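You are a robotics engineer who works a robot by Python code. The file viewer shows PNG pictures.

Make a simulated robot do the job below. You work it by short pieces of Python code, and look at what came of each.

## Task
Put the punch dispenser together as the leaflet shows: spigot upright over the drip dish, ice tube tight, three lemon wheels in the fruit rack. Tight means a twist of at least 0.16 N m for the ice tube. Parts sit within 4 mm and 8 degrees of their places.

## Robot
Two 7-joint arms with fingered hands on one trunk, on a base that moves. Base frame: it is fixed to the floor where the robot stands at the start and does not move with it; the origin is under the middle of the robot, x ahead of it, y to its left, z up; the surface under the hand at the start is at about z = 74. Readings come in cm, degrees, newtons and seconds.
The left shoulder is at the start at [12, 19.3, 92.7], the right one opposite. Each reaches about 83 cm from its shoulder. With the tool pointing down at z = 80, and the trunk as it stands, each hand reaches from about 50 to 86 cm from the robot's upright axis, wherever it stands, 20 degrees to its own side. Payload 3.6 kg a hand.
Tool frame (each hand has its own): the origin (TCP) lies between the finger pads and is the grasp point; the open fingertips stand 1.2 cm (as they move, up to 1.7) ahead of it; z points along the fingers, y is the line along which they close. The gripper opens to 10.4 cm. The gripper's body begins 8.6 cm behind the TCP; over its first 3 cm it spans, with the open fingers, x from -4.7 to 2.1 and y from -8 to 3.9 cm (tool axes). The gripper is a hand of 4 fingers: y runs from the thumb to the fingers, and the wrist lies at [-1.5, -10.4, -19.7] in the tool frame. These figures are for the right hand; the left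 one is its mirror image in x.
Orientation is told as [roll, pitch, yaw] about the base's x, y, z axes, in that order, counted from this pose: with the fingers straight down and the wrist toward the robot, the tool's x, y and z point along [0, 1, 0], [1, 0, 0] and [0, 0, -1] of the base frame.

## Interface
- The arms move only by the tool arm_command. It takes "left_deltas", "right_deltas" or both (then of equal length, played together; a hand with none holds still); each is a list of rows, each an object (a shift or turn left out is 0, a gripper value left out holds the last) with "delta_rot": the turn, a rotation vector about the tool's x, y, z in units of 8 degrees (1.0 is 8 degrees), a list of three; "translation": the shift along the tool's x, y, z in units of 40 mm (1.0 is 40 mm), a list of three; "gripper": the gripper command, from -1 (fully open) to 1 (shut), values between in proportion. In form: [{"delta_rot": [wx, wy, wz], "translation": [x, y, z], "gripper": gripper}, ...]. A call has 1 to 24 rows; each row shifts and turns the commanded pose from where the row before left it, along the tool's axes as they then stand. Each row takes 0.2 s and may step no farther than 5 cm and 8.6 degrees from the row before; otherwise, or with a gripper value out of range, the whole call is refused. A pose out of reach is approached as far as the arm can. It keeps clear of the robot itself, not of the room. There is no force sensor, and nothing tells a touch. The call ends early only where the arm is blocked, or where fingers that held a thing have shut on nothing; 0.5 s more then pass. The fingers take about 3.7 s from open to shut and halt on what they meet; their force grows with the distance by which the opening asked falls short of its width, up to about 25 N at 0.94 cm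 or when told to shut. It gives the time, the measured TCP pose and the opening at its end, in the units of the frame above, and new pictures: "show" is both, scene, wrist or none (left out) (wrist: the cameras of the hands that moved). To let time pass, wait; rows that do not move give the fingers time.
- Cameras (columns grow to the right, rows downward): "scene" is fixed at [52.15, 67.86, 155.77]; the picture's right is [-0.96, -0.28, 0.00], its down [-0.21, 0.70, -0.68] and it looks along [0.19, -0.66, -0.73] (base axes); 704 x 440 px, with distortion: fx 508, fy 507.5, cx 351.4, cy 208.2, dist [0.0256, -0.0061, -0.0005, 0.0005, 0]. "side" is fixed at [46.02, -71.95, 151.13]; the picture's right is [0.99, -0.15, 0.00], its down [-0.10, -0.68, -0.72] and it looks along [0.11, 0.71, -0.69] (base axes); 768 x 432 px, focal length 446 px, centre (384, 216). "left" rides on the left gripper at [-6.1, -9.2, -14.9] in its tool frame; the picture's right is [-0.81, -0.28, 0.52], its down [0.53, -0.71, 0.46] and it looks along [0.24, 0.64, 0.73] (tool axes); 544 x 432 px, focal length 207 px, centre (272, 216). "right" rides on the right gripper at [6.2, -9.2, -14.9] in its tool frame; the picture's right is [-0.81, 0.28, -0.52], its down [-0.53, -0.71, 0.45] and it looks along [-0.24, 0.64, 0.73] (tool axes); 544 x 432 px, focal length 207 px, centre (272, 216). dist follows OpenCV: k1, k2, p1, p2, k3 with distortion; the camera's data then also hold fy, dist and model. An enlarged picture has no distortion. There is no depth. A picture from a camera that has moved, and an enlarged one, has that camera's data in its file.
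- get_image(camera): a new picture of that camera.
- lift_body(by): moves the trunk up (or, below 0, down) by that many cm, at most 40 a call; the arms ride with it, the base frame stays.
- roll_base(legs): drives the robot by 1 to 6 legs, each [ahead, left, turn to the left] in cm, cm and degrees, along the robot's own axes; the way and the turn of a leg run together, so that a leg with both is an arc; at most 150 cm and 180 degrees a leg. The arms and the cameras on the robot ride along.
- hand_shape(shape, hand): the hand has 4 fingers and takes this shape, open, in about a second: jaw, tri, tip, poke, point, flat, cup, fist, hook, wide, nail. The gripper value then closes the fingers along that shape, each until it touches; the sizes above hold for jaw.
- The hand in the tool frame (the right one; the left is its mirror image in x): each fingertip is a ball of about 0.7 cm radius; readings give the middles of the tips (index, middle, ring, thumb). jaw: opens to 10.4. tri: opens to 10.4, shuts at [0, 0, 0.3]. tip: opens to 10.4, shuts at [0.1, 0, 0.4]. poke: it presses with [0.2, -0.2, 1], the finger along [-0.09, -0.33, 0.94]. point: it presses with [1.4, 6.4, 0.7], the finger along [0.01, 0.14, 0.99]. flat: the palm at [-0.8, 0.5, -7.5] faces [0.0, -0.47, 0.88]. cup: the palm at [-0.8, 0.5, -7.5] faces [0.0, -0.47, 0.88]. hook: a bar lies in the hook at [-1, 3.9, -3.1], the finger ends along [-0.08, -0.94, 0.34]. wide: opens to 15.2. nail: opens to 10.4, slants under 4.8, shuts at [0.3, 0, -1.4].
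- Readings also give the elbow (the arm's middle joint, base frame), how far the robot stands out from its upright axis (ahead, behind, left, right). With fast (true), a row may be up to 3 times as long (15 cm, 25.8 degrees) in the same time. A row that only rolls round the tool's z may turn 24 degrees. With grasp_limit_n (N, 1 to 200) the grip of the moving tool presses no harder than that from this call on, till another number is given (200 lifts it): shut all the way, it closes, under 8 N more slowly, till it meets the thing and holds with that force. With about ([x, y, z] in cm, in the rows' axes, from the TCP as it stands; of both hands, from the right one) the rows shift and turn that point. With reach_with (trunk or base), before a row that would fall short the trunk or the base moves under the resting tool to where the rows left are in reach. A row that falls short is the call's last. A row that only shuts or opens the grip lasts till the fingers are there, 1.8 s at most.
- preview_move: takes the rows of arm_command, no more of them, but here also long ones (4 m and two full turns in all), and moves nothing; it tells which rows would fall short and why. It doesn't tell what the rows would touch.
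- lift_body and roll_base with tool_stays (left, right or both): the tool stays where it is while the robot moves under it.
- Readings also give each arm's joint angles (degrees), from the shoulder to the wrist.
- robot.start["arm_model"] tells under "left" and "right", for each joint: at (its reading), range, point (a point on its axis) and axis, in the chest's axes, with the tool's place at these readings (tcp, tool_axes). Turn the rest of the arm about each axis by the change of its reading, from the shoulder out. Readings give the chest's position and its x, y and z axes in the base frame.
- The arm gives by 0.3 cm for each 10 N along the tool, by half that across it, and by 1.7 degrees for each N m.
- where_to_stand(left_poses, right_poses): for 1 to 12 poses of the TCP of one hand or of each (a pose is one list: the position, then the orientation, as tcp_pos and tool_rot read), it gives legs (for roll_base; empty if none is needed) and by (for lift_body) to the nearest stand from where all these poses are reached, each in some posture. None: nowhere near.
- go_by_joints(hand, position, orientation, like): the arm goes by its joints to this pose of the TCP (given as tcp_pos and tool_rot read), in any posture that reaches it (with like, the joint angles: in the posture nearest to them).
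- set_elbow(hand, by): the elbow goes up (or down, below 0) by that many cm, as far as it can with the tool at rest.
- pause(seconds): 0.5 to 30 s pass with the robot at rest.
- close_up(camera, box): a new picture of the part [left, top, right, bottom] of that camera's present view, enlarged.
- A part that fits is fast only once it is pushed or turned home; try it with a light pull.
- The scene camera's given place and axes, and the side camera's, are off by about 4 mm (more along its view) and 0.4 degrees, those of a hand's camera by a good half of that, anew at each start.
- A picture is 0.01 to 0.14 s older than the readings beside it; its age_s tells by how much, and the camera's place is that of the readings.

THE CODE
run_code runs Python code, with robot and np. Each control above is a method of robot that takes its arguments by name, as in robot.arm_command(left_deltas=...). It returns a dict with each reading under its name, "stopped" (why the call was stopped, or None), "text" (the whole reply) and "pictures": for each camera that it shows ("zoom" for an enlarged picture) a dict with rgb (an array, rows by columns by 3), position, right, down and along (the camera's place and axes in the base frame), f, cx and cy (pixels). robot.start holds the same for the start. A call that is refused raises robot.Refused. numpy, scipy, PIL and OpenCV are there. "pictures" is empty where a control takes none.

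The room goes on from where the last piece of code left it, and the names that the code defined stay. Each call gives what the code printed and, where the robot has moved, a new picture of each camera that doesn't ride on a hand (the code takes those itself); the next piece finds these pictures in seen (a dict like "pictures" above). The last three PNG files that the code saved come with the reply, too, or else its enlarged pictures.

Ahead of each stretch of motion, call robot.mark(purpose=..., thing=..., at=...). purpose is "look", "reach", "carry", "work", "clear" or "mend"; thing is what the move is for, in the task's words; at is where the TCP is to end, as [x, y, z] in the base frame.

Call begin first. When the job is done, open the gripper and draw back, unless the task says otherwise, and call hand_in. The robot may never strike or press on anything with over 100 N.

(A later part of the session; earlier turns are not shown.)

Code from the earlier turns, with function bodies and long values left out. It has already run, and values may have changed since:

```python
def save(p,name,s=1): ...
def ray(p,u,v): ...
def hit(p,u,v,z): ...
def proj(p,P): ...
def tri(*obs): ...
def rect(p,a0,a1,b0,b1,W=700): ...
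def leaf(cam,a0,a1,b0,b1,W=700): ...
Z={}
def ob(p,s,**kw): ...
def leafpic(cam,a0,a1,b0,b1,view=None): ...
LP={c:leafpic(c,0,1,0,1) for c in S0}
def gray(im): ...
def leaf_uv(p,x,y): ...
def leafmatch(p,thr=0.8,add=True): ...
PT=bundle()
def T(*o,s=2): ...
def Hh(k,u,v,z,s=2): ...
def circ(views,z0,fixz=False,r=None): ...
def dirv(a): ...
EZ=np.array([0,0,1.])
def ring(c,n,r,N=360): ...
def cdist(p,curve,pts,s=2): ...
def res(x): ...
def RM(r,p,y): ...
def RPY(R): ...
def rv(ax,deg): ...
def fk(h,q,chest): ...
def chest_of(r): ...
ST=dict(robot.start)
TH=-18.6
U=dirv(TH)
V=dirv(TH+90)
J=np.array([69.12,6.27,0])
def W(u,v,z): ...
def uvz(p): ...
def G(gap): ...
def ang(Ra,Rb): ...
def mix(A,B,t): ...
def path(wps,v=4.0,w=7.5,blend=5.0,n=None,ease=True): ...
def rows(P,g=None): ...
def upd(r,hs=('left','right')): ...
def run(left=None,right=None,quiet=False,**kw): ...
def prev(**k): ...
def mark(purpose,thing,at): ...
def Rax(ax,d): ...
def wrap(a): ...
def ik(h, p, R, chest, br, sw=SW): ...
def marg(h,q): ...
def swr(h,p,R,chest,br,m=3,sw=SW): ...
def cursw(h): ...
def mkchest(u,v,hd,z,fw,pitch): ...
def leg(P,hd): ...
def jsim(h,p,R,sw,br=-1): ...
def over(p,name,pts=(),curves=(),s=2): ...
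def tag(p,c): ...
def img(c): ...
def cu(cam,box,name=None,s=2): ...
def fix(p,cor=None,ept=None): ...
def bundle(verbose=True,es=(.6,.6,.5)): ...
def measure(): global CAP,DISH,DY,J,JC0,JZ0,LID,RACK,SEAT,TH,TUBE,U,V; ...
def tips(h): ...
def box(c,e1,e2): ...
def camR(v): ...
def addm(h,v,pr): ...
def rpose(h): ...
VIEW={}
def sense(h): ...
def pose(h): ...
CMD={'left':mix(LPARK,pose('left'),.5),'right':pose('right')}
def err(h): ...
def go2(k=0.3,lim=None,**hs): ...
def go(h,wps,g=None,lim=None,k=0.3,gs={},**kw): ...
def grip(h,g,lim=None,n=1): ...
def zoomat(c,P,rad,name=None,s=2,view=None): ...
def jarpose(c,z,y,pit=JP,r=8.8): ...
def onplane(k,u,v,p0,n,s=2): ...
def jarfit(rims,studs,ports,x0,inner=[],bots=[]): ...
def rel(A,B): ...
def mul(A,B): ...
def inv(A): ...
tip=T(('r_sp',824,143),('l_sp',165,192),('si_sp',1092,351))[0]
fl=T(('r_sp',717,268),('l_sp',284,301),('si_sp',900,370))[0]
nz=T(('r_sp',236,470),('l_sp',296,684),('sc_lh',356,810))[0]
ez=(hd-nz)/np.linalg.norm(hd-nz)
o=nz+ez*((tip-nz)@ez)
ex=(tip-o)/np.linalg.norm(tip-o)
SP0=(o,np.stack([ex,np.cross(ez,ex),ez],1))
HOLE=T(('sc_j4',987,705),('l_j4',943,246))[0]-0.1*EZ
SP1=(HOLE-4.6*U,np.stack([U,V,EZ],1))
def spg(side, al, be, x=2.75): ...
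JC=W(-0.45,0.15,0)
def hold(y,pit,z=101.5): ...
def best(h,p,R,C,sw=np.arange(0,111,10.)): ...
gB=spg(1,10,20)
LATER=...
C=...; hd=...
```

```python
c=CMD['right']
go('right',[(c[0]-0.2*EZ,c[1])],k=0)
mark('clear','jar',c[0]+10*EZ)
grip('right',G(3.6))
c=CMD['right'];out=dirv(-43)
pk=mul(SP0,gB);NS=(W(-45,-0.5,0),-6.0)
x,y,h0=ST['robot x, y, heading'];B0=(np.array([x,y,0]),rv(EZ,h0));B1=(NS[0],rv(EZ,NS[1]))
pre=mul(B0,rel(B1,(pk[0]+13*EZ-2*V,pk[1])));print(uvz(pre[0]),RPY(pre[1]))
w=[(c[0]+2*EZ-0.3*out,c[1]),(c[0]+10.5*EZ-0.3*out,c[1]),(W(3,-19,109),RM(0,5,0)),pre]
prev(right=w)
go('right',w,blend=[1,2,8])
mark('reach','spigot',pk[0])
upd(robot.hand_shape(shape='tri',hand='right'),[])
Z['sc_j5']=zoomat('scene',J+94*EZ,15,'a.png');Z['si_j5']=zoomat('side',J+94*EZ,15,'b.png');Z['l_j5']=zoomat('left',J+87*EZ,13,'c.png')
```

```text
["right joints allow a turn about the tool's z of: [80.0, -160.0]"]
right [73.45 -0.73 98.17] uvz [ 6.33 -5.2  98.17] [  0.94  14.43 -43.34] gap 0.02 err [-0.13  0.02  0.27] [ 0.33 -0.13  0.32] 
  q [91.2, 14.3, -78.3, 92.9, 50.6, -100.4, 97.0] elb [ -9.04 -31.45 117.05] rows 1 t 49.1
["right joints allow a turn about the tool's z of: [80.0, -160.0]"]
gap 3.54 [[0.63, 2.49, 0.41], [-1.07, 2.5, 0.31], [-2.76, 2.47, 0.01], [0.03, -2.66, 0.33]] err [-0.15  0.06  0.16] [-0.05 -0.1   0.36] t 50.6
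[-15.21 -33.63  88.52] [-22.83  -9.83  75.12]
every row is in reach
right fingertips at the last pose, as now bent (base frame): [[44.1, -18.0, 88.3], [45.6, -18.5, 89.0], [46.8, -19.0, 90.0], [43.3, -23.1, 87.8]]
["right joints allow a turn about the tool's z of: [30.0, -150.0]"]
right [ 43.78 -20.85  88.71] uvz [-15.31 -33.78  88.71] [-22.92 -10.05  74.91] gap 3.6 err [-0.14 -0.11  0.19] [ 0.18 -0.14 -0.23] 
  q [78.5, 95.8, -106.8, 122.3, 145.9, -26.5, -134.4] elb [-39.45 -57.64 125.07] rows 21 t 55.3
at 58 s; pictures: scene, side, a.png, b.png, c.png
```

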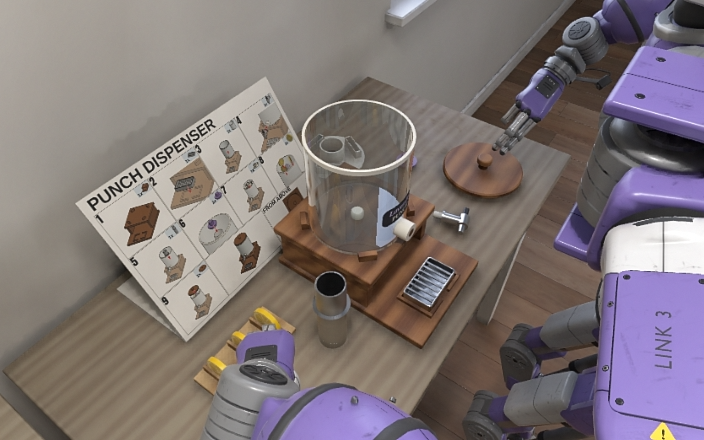

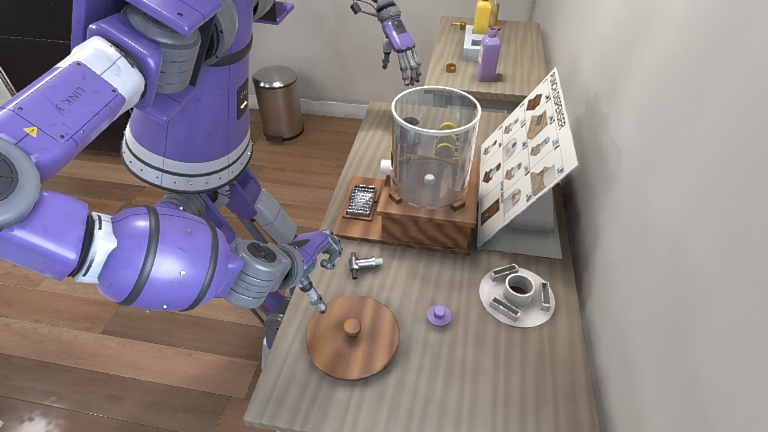

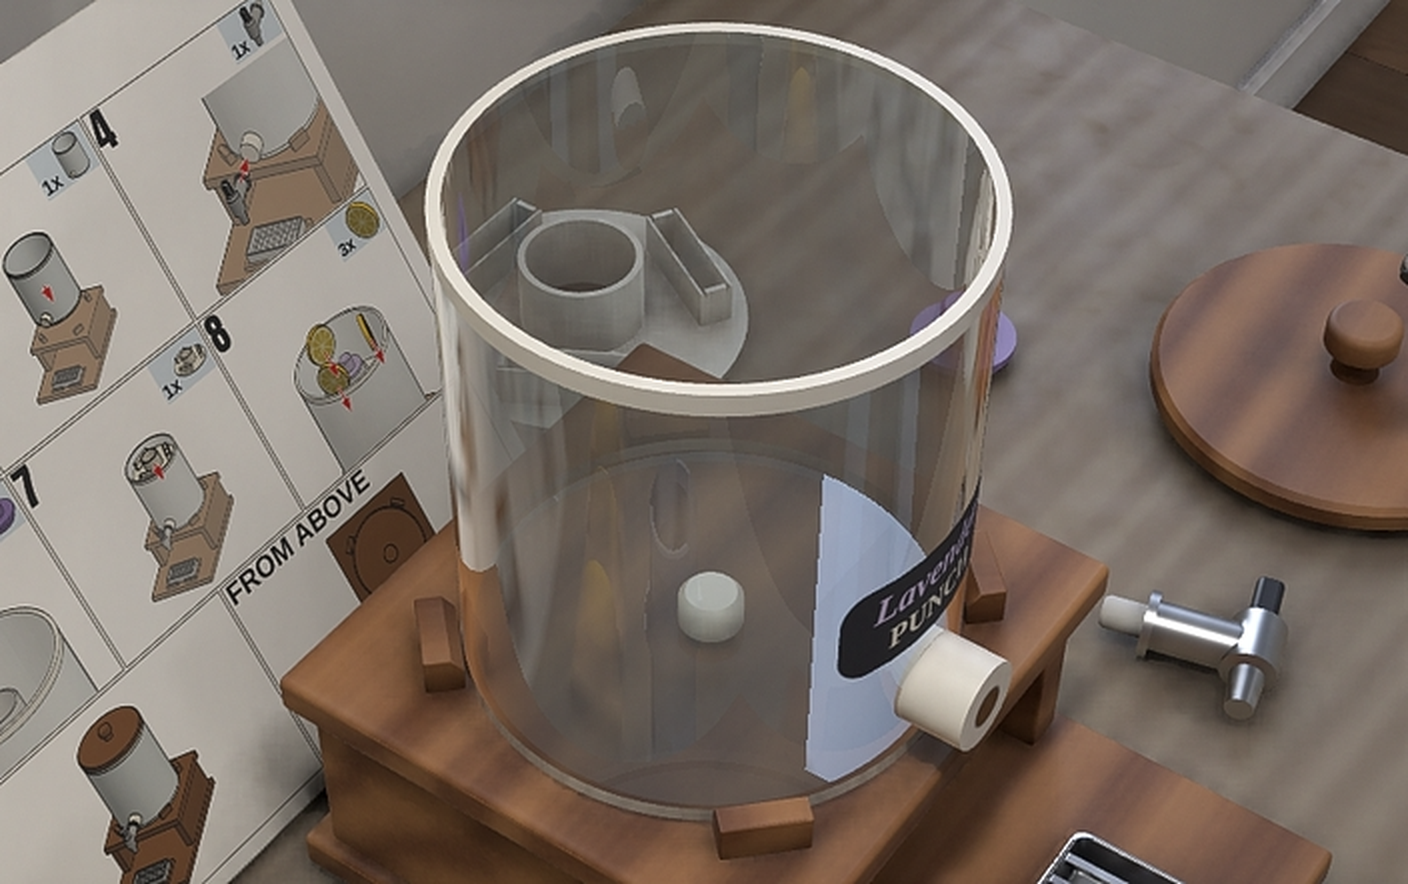

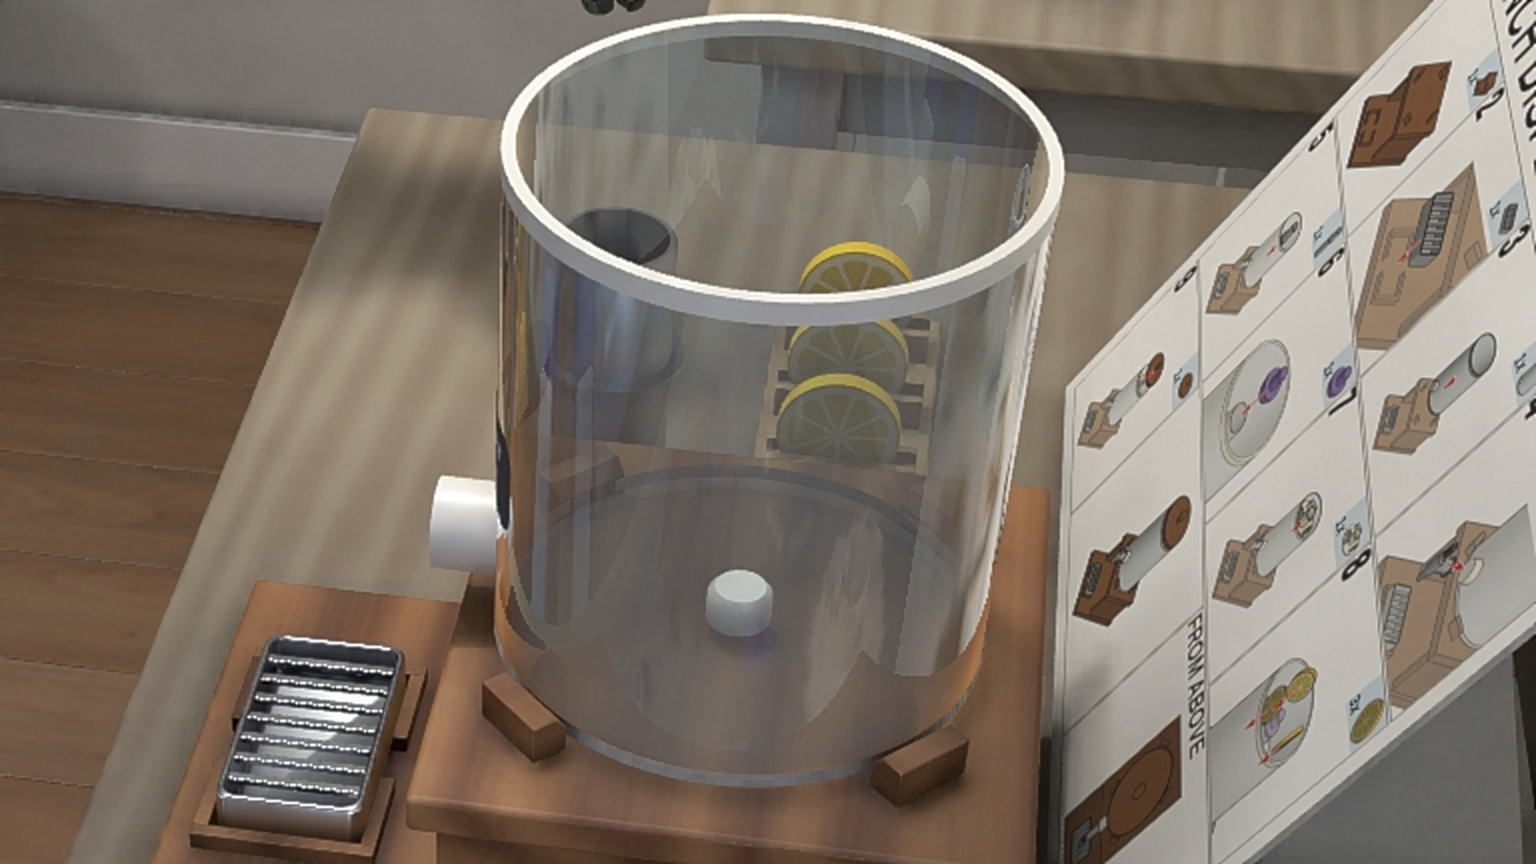

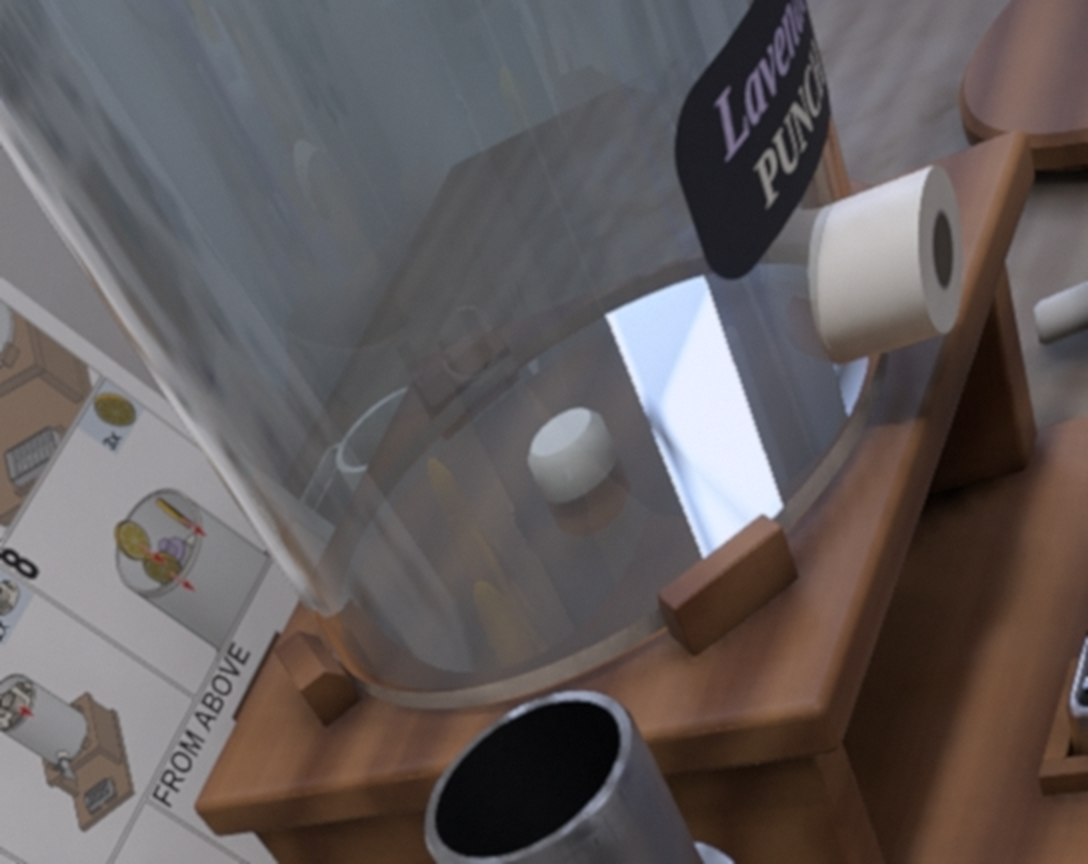

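```python
JAR=jarfit([('sc_j5',[(425,205),(1014,212),(720,22),(950,93)]),('si_j5',[(500,150),(1065,175),(775,13)])],[('sc_j5',(711,590)),('si_j5',(741,587)),('l_j5',(559,431))],[('sc_j5',[(1005,661),(1012,681),(966,751),(958,731)]),('l_j5',[(936,166),(963,252),(946,334),(920,242)]),('si_j5',[(430,525)])],[69,6,85,0,0,161],inner=[('sc_j5',[(718,384),(441,205),(998,207)]),('si_j5',[(800,294)])])
HOLE=T(('sc_j5',987,706),('l_j5',943,249))[0];print(uvz(HOLE))
r=upd(robot.roll_base(legs=[leg(*NS)]));print(ST['robot x, y, heading'],uvz([*ST['robot x, y, heading'][:2],0]))
for h in CMD: CMD[h]=sense(h);print(h,uvz(pose(h)[0]),RPY(pose(h)[1]))
over(VIEW['right'],'a.png',[PT[k] for k in PT if k[0] in 'tbfL']+[HOLE]);over(VIEW['left'],'b.png',[PT[k] for k in PT if k[0] in 'tbfL']+[HOLE])
SP1=(HOLE-4.6*U,np.stack([U,V,EZ],1));ins=mul(SP1,gB)
mid=mix(pk,ins,.5)
prev(right=[(pk[0]+4*EZ,pk[1]),pk,(pk[0]+5*EZ,pk[1]),(W(-19,-9,86),mid[1]),(ins[0]-4*U,ins[1]),ins])
```

```text
jar [ 68.72   6.49  85.05   0.05   0.08 161.11] uvz [-0.47  0.12 85.05] tilt 0.09496810432047516 res [ 0.2 -0.4 -0.4  0.9 -0.7 -0.2  0.4  0.8  1.8  1.3  1.5  1.1  0.4 -0.5  0.7 -0.   1.6  0.5  0.6  0.2  4.3 -0.2  0.7  0.3 -3.   0.6  0. ]
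[-11.85   0.23  88.37]
left [59.82, 59.82, 93.83] [-0.1, 0.0, -52.4] gap 10.37 q [105.4, 110.2, -110.4, 109.9, 119.3, -45.8, -66.1] elb [27.99, 69.57, 124.85]
right [50.9, -9.34, 88.74] [-22.9, -9.9, 87.2] gap 9.66 q [78.4, 95.8, -106.8, 122.3, 145.7, -26.4, -134.2] elb [24.41, -30.75, 125.05]
[26.14, 20.12, -6.3] [-45.17  -0.64   0.  ]
left [-26.06  47.73  93.86] [ -0.07   0.01 -52.4 ]
right [-12.14 -20.64  88.65] [-22.95  -9.98  87.33]
every row is in reach
right fingertips at the last pose, as now bent (base frame): [[55.6, 11.8, 82.7], [57.4, 11.8, 82.6], [58.4, 16.7, 90.2], [55.8, 10.2, 94.2]]
at 63 s; pictures: scene, side, a.png, b.png
```

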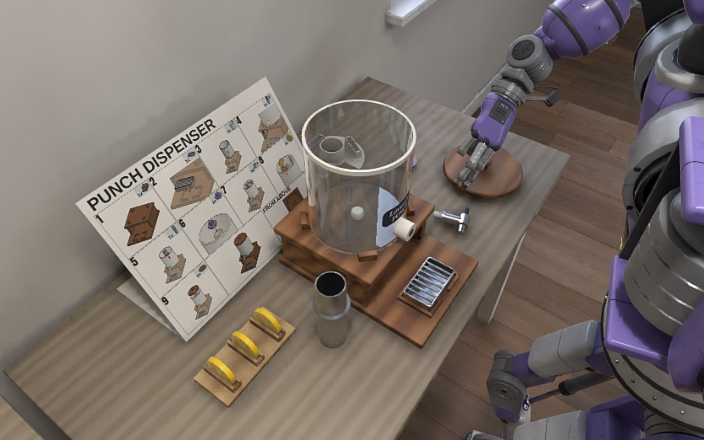

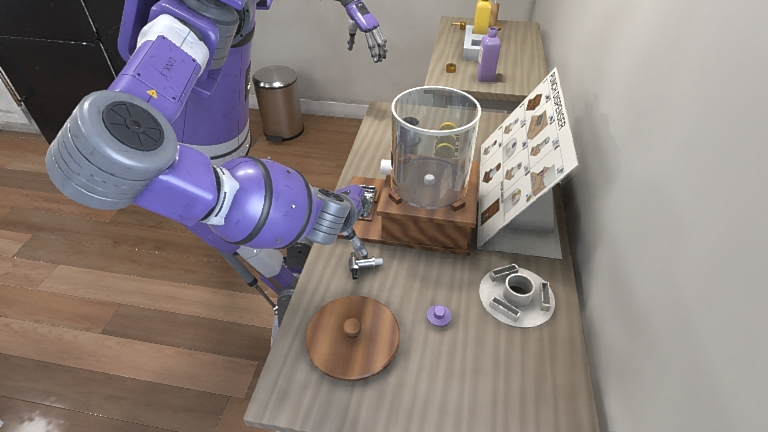

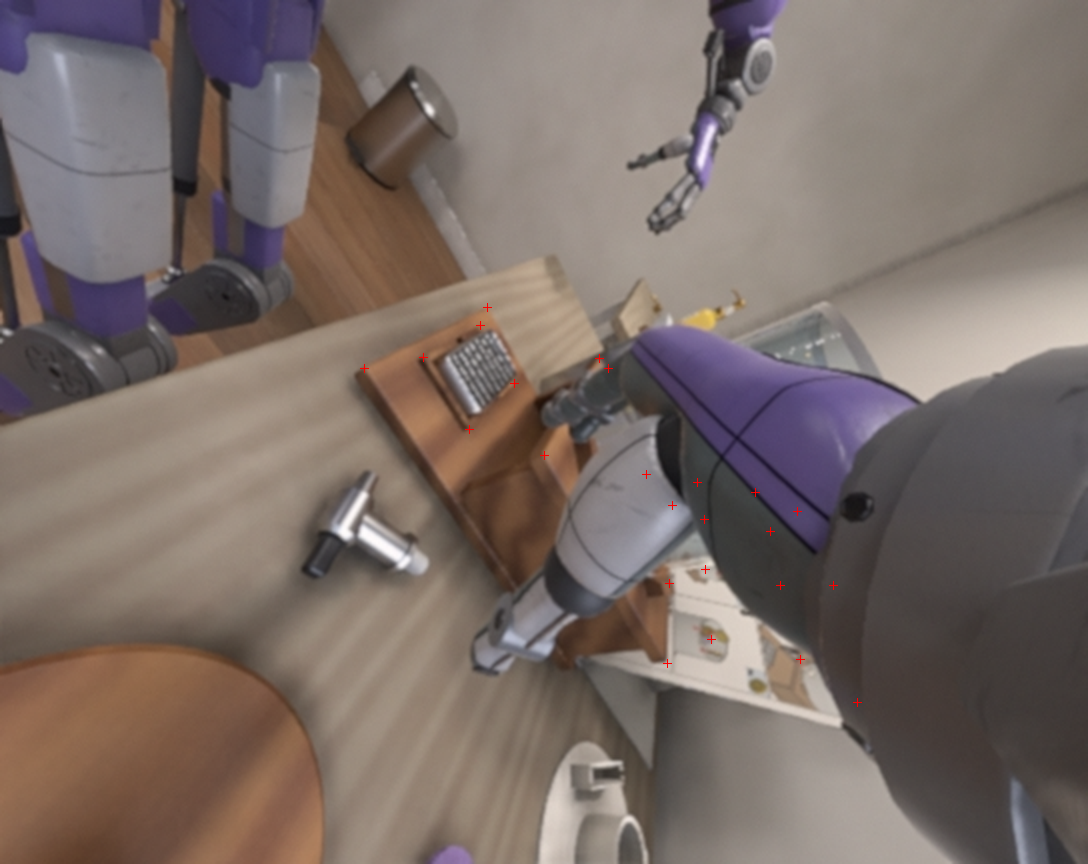

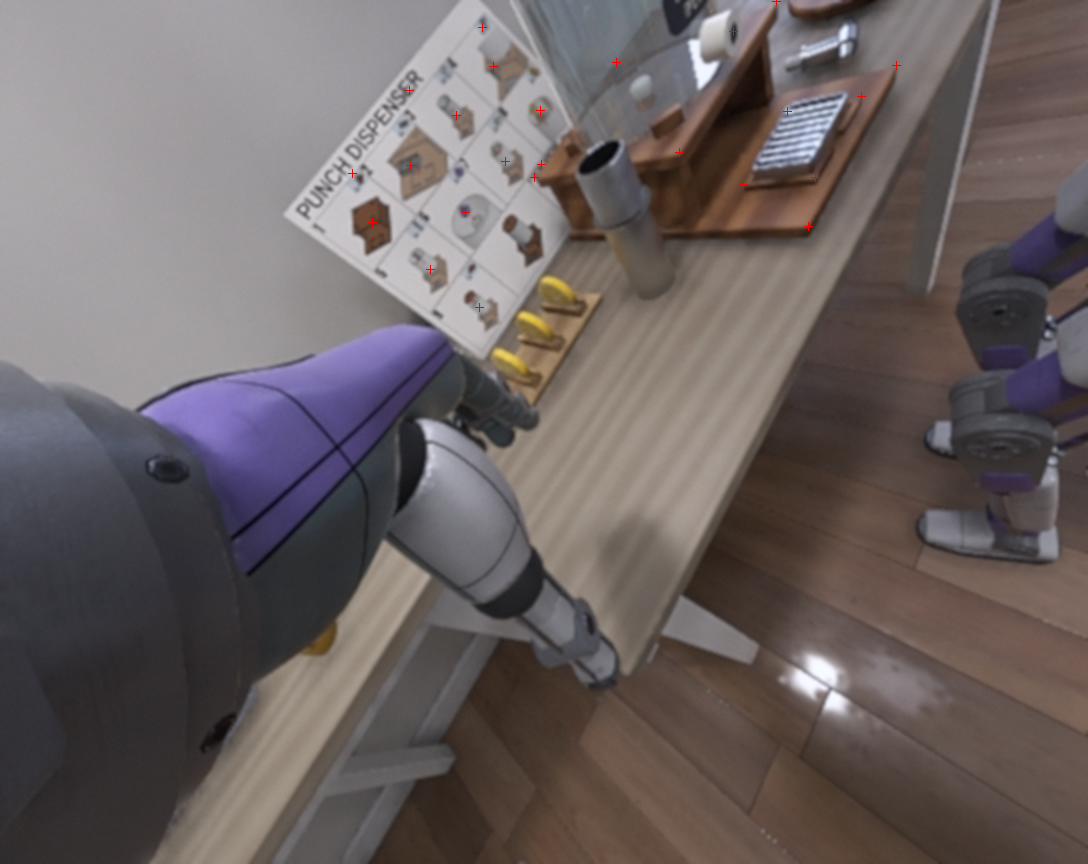

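```python
def spcurves(S):
    o,R=S;X,Y,Zz=R.T
    return [ring(o+4.2*X,X,1.4),ring(o+4.6*X,X,1.4),ring(o+6.39*X,X,.52),ring(o+6.2*X,X,.7),ring(o-1.13*Zz,Zz,1.2),ring(o+1.51*Zz,Zz,1.2),ring(o-3.17*Zz,Zz,.55)]
z=zoomat('right',SP0[0]+2*SP0[1][:,0],6);Z['r_sp2']=z;over(z,'a.png',[],spcurves(SP0))
LP['l4']=leafpic('left',0,1,0,1,VIEW['left']);print(leafmatch(LP['l4'],0.95))
go('right',[(pk[0]+6*EZ-1*V,pk[1]),(pk[0]+2.6*EZ,pk[1])],g=G(3.3),n=11)
print(ST['right_fingertips'])
z=zoomat('right',SP0[0]+2*SP0[1][:,0],6);Z['r_sp3']=z;over(z,'b.png',tips('right'),spcurves(SP0))
z=zoomat('scene',SP0[0]+2*SP0[1][:,0]+EZ,6);over(z,'c.png',tips('right'),spcurves(SP0));
```

```text
{'L1': 0.97, 'L2': 0.96, 'L3': 0.98, 'L4': 0.98, 'L5': 0.98, 'L6': 0.98, 'L7': 0.98, 'L9': 0.98, 'L10': 0.97, 'L11': 0.98, 'L12': 0.97}
["right joints allow a turn about the tool's z of: [0.0, -210.0]"]
right [51.95 -7.22 78.06] uvz [-11.95 -18.25  78.06] [-22.98  -9.98  88.02] gap 3.25 err [ 0.07  0.02 -0.06] [ 0.14 -0.15  0.27] 
  q [53.0, 78.0, -93.3, 106.5, 165.0, -20.4, -159.3] elb [-24.88 -46.74 117.53] rows 11 t 67.8
[[0.74, 2.34, 0.37], [-0.86, 2.29, 0.39], [-2.53, -0.7, -5.65], [-0.03, -2.46, 0.33]]
at 68 s; pictures: scene, side, a.png, b.png, c.png
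```

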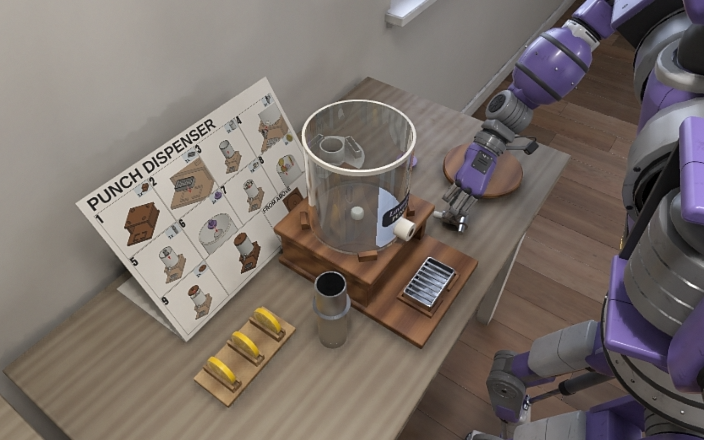

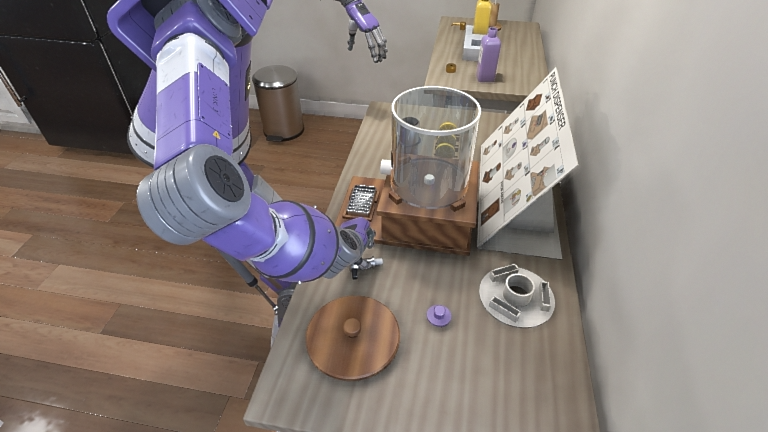

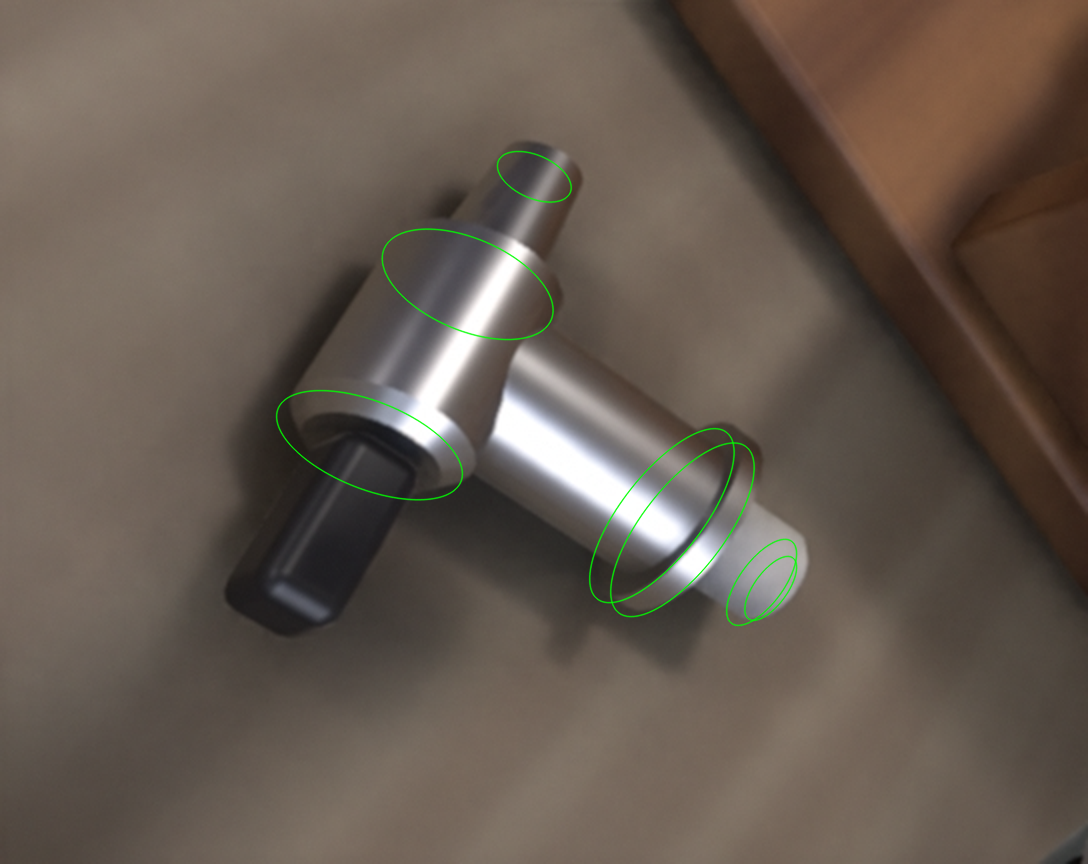

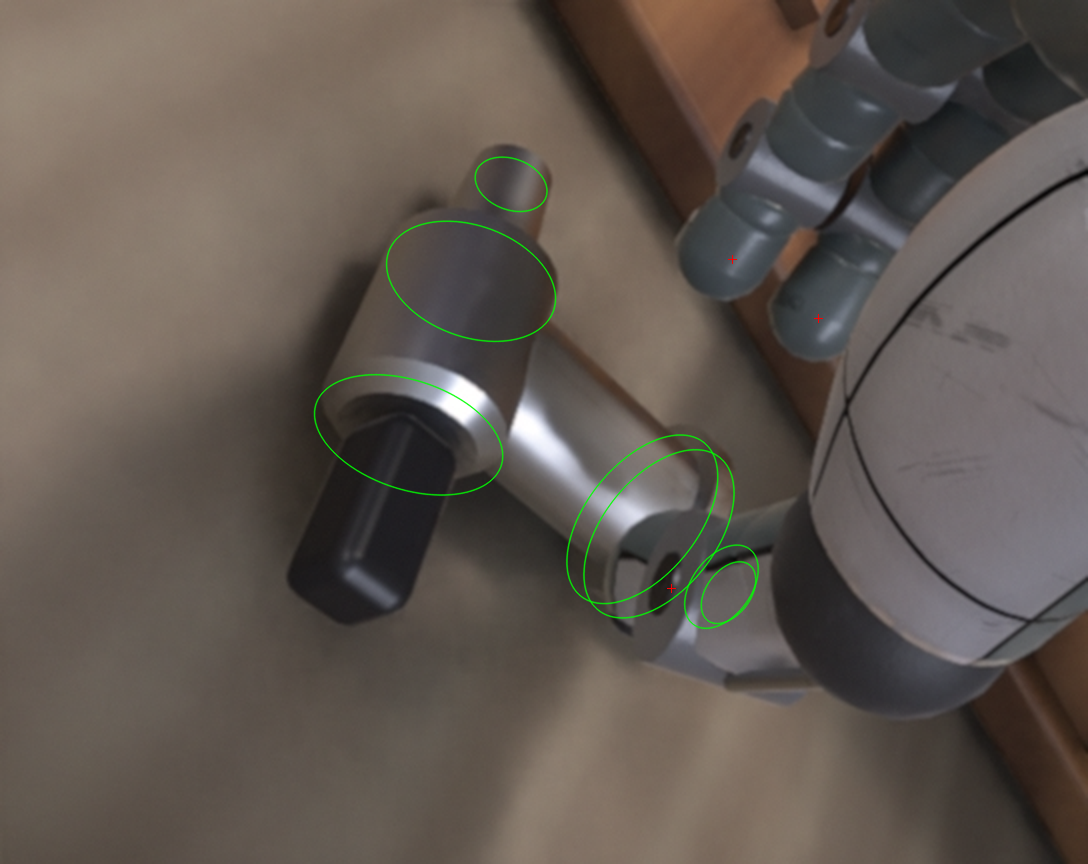

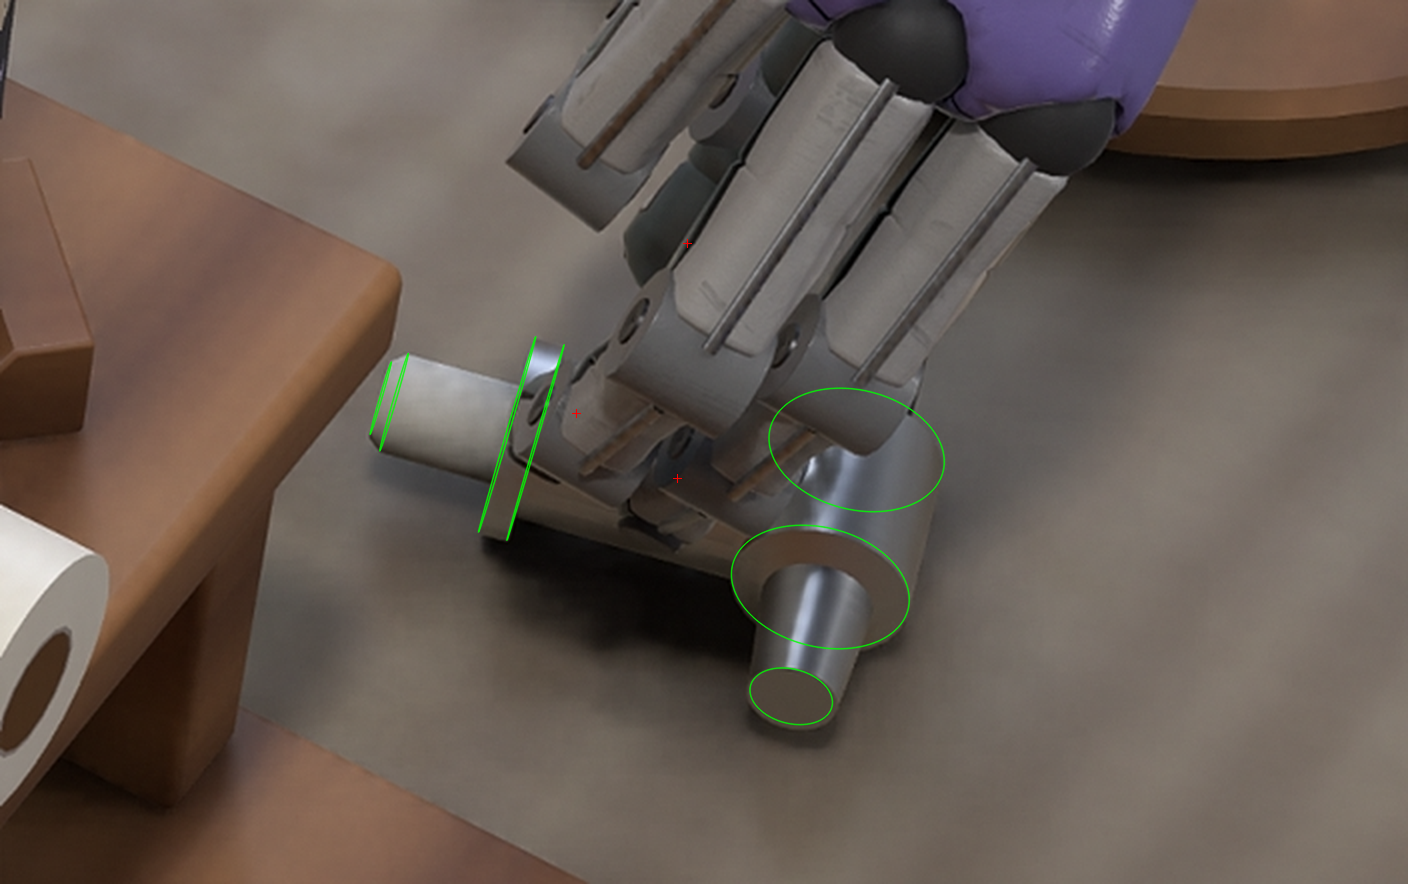

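```python
C=chest_of(ST);print(cursw('right'))
SP0=(SP0[0]+[0.02,0.08,0.12],SP0[1]);pk=mul(SP0,gB)
wins=[(pk[0]+5*EZ-0.5*U,pk[1]),(W(-19,-10,86),mix(pk,ins,.4)[1]),(ins[0]-5*U,ins[1]),(ins[0]-3*U,ins[1])]
for p,R in [pk]+wins+[ins]:
    s=ik('right',p,R,C,-1,[30,50,70,90]);print(uvz(p),swr('right',p,R,C,-1),s[0][:,[1,4,5,6]].round().tolist(),s[1][:,2])
```

```text
(np.float64(128.0), array([  53.33,   77.9 ,  -93.56,  106.18,  165.18,  -20.62, -159.41]))
[-12.01 -18.21  75.64] 0..125 [[12.0, 70.0, -90.0, -122.0], [26.0, 81.0, -75.0, -118.0], [40.0, 93.0, -59.0, -117.0], [55.0, 107.0, -43.0, -121.0]] [ 96.07  99.05 103.05 107.61]
[-12.51 -18.21  80.64] 10..125 [[12.0, 72.0, -95.0, -114.0], [27.0, 82.0, -78.0, -110.0], [42.0, 92.0, -61.0, -109.0], [58.0, 104.0, -44.0, -112.0]] [ 96.43  99.94 104.67 110.05]
Traceback (most recent call last):
  File "code48", line 5, in <module>
    s=ik('right',p,R,C,-1,[30,50,70,90]);print(uvz(p),swr('right',p,R,C,-1),s[0][:,[1,4,5,6]].round().tolist(),s[1][:,2])
                                                                            ~^^^
TypeError: 'NoneType' object is not subscriptable
at 68 s; pictures: none, as the robot has not moved
```

```python
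wins=[(pk[0]+2*EZ,pk[1]),(W(-15.5,-17,81.5),pk[1]),(W(-17.5,-9,82.5),mix(pk,ins,.08)[1]),(W(-17.8,0,84.5),mix(pk,ins,.45)[1]),(ins[0]-3.6*U,ins[1]),(ins[0]-2.8*U,ins[1])]
for p,R in [pk]+wins+[ins]:
    s=ik('right',p,R,C,-1,[30,50,70,90,110]);print(uvz(p),swr('right',p,R,C,-1),s[0][0,3].round(),s[0][:,[1,4,5,6]].round().tolist(),uvz(s[2]))
prev(right=[pk]+wins+[ins])
```

```text
[-12.01 -18.21  75.64] 0..125 102.0 [[12.0, 70.0, -90.0, -122.0], [26.0, 81.0, -75.0, -118.0], [40.0, 93.0, -59.0, -117.0], [55.0, 107.0, -43.0, -121.0], [69.0, 130.0, -29.0, -133.0]] [-14.21 -32.92  92.33]
[-12.01 -18.21  77.64] 5..125 106.0 [[12.0, 70.0, -92.0, -119.0], [26.0, 81.0, -76.0, -115.0], [41.0, 92.0, -60.0, -114.0], [57.0, 106.0, -43.0, -117.0], [71.0, 128.0, -29.0, -130.0]] [-14.21 -32.92  94.33]
[-15.5 -17.   81.5] 15..125 119.0 [[8.0, 71.0, -96.0, -114.0], [23.0, 80.0, -79.0, -109.0], [39.0, 88.0, -61.0, -107.0], [56.0, 99.0, -43.0, -109.0], [72.0, 115.0, -26.0, -118.0]] [-17.69 -31.71  98.19]
[-17.5  -9.   82.5] -10..125 132.0 [[16.0, 55.0, -78.0, -94.0], [33.0, 59.0, -62.0, -83.0], [51.0, 58.0, -46.0, -71.0], [66.0, 51.0, -31.0, -53.0], [74.0, 25.0, -19.0, -17.0]] [-20.23 -21.47 100.86]
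[-17.8  -0.   84.5] -20..130 131.0 [[24.0, 13.0, -102.0, -30.0], [30.0, 23.0, -96.0, -12.0], [31.0, 31.0, -88.0, 4.0], [25.0, 36.0, -77.0, 20.0], [15.0, 37.0, -66.0, 36.0]] [-22.52  -0.12 106.35]
[-17.41   0.53  88.42] 95..120 94.0 [[-3.0, 2.0, -142.0, -30.0], [-1.0, 32.0, -137.0, -8.0], [-2.0, 55.0, -127.0, 7.0], [-7.0, 72.0, -113.0, 15.0], [-14.0, 86.0, -98.0, 17.0]] [-22.75  17.47 102.01]
[-16.61   0.53  88.42] 95..120 93.0 [[-3.0, 1.0, -141.0, -32.0], [-1.0, 31.0, -137.0, -10.0], [-2.0, 54.0, -127.0, 5.0], [-6.0, 71.0, -113.0, 13.0], [-14.0, 86.0, -99.0, 16.0]] [-21.95  17.47 102.01]
[-13.81   0.53  88.42] 95..125 90.0 [[-3.0, -2.0, -139.0, -37.0], [0.0, 27.0, -135.0, -16.0], [-0.0, 51.0, -126.0, -1.0], [-4.0, 69.0, -114.0, 7.0], [-11.0, 83.0, -99.0, 11.0]] [-19.15  17.47 102.01]
every row is in reach
right fingertips at the last pose, as now bent (base frame): [[55.5, 11.2, 86.0], [57.2, 11.2, 86.2], [58.5, 16.7, 90.2], [56.0, 10.5, 90.8]]
at 68 s; pictures: scene, side
```

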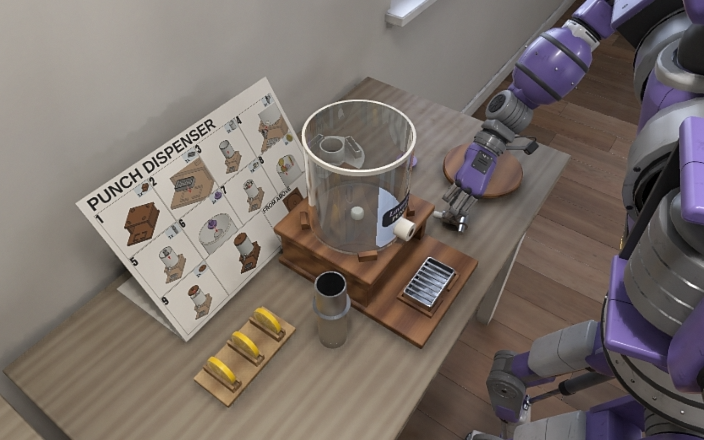

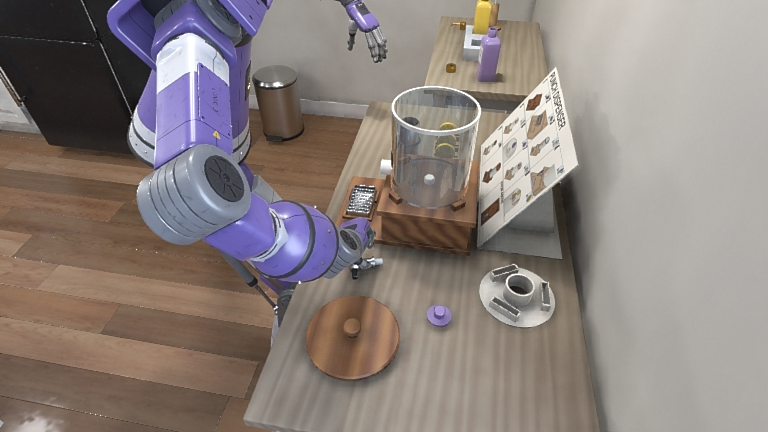

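```python
upd(robot.set_elbow(hand='right',by=-7),['right']);CMD['right']=sense('right');print(cursw('right'))
go('right',[(pk[0]+0.05*EZ,pk[1])],v=1.0,k=0.2)
zoomat('right',SP0[0]+2*SP0[1][:,0],6,'c.png')
grip('right',1,lim=16)
z=zoomat('right',SP0[0]+2*SP0[1][:,0],6);Z['r_sp4']=z;over(z,'a.png',tips('right'),spcurves(SP0))
z=zoomat('scene',SP0[0]+2*SP0[1][:,0]+EZ,6);over(z,'b.png',tips('right'),spcurves(SP0));
```

```text
right [51.9, -7.14, 78.11] [-23.1, -10.0, 88.0] gap 3.25 q [-6.6, 62.3, -16.4, 106.5, 112.2, -38.2, -119.8] elb [21.85, -26.48, 110.58]
(np.float64(97.0), array([  -5.99,   62.36,  -16.75,  106.13,  112.52,  -38.37, -119.95]))
["right joints allow a turn about the tool's z of: [160.0, -210.0]"]
right [51.93 -6.99 75.74] uvz [-12.04 -18.04  75.74] [-22.47  -9.85  87.4 ] gap 3.24 err [0.03 0.16 0.05] [ 0.03  0.35 -0.26] 
  q [-3.9, 58.5, -18.8, 102.1, 110.7, -39.4, -121.5] elb [-34.83 -45.21 108.76] rows 5 t 71.1
["right joints allow a turn about the tool's z of: [160.0, -210.0]"]
gap 1.25 [[0.87, 1.29, 0.42], [-0.78, 1.29, 0.39], [-2.5, -0.71, -6.05], [0.01, -1.73, 0.33]] err [ 0.01  0.1  -0.  ] [-0.05  0.29 -0.21] t 72.6
at 73 s; pictures: scene, side, c.png, a.png, b.png
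```

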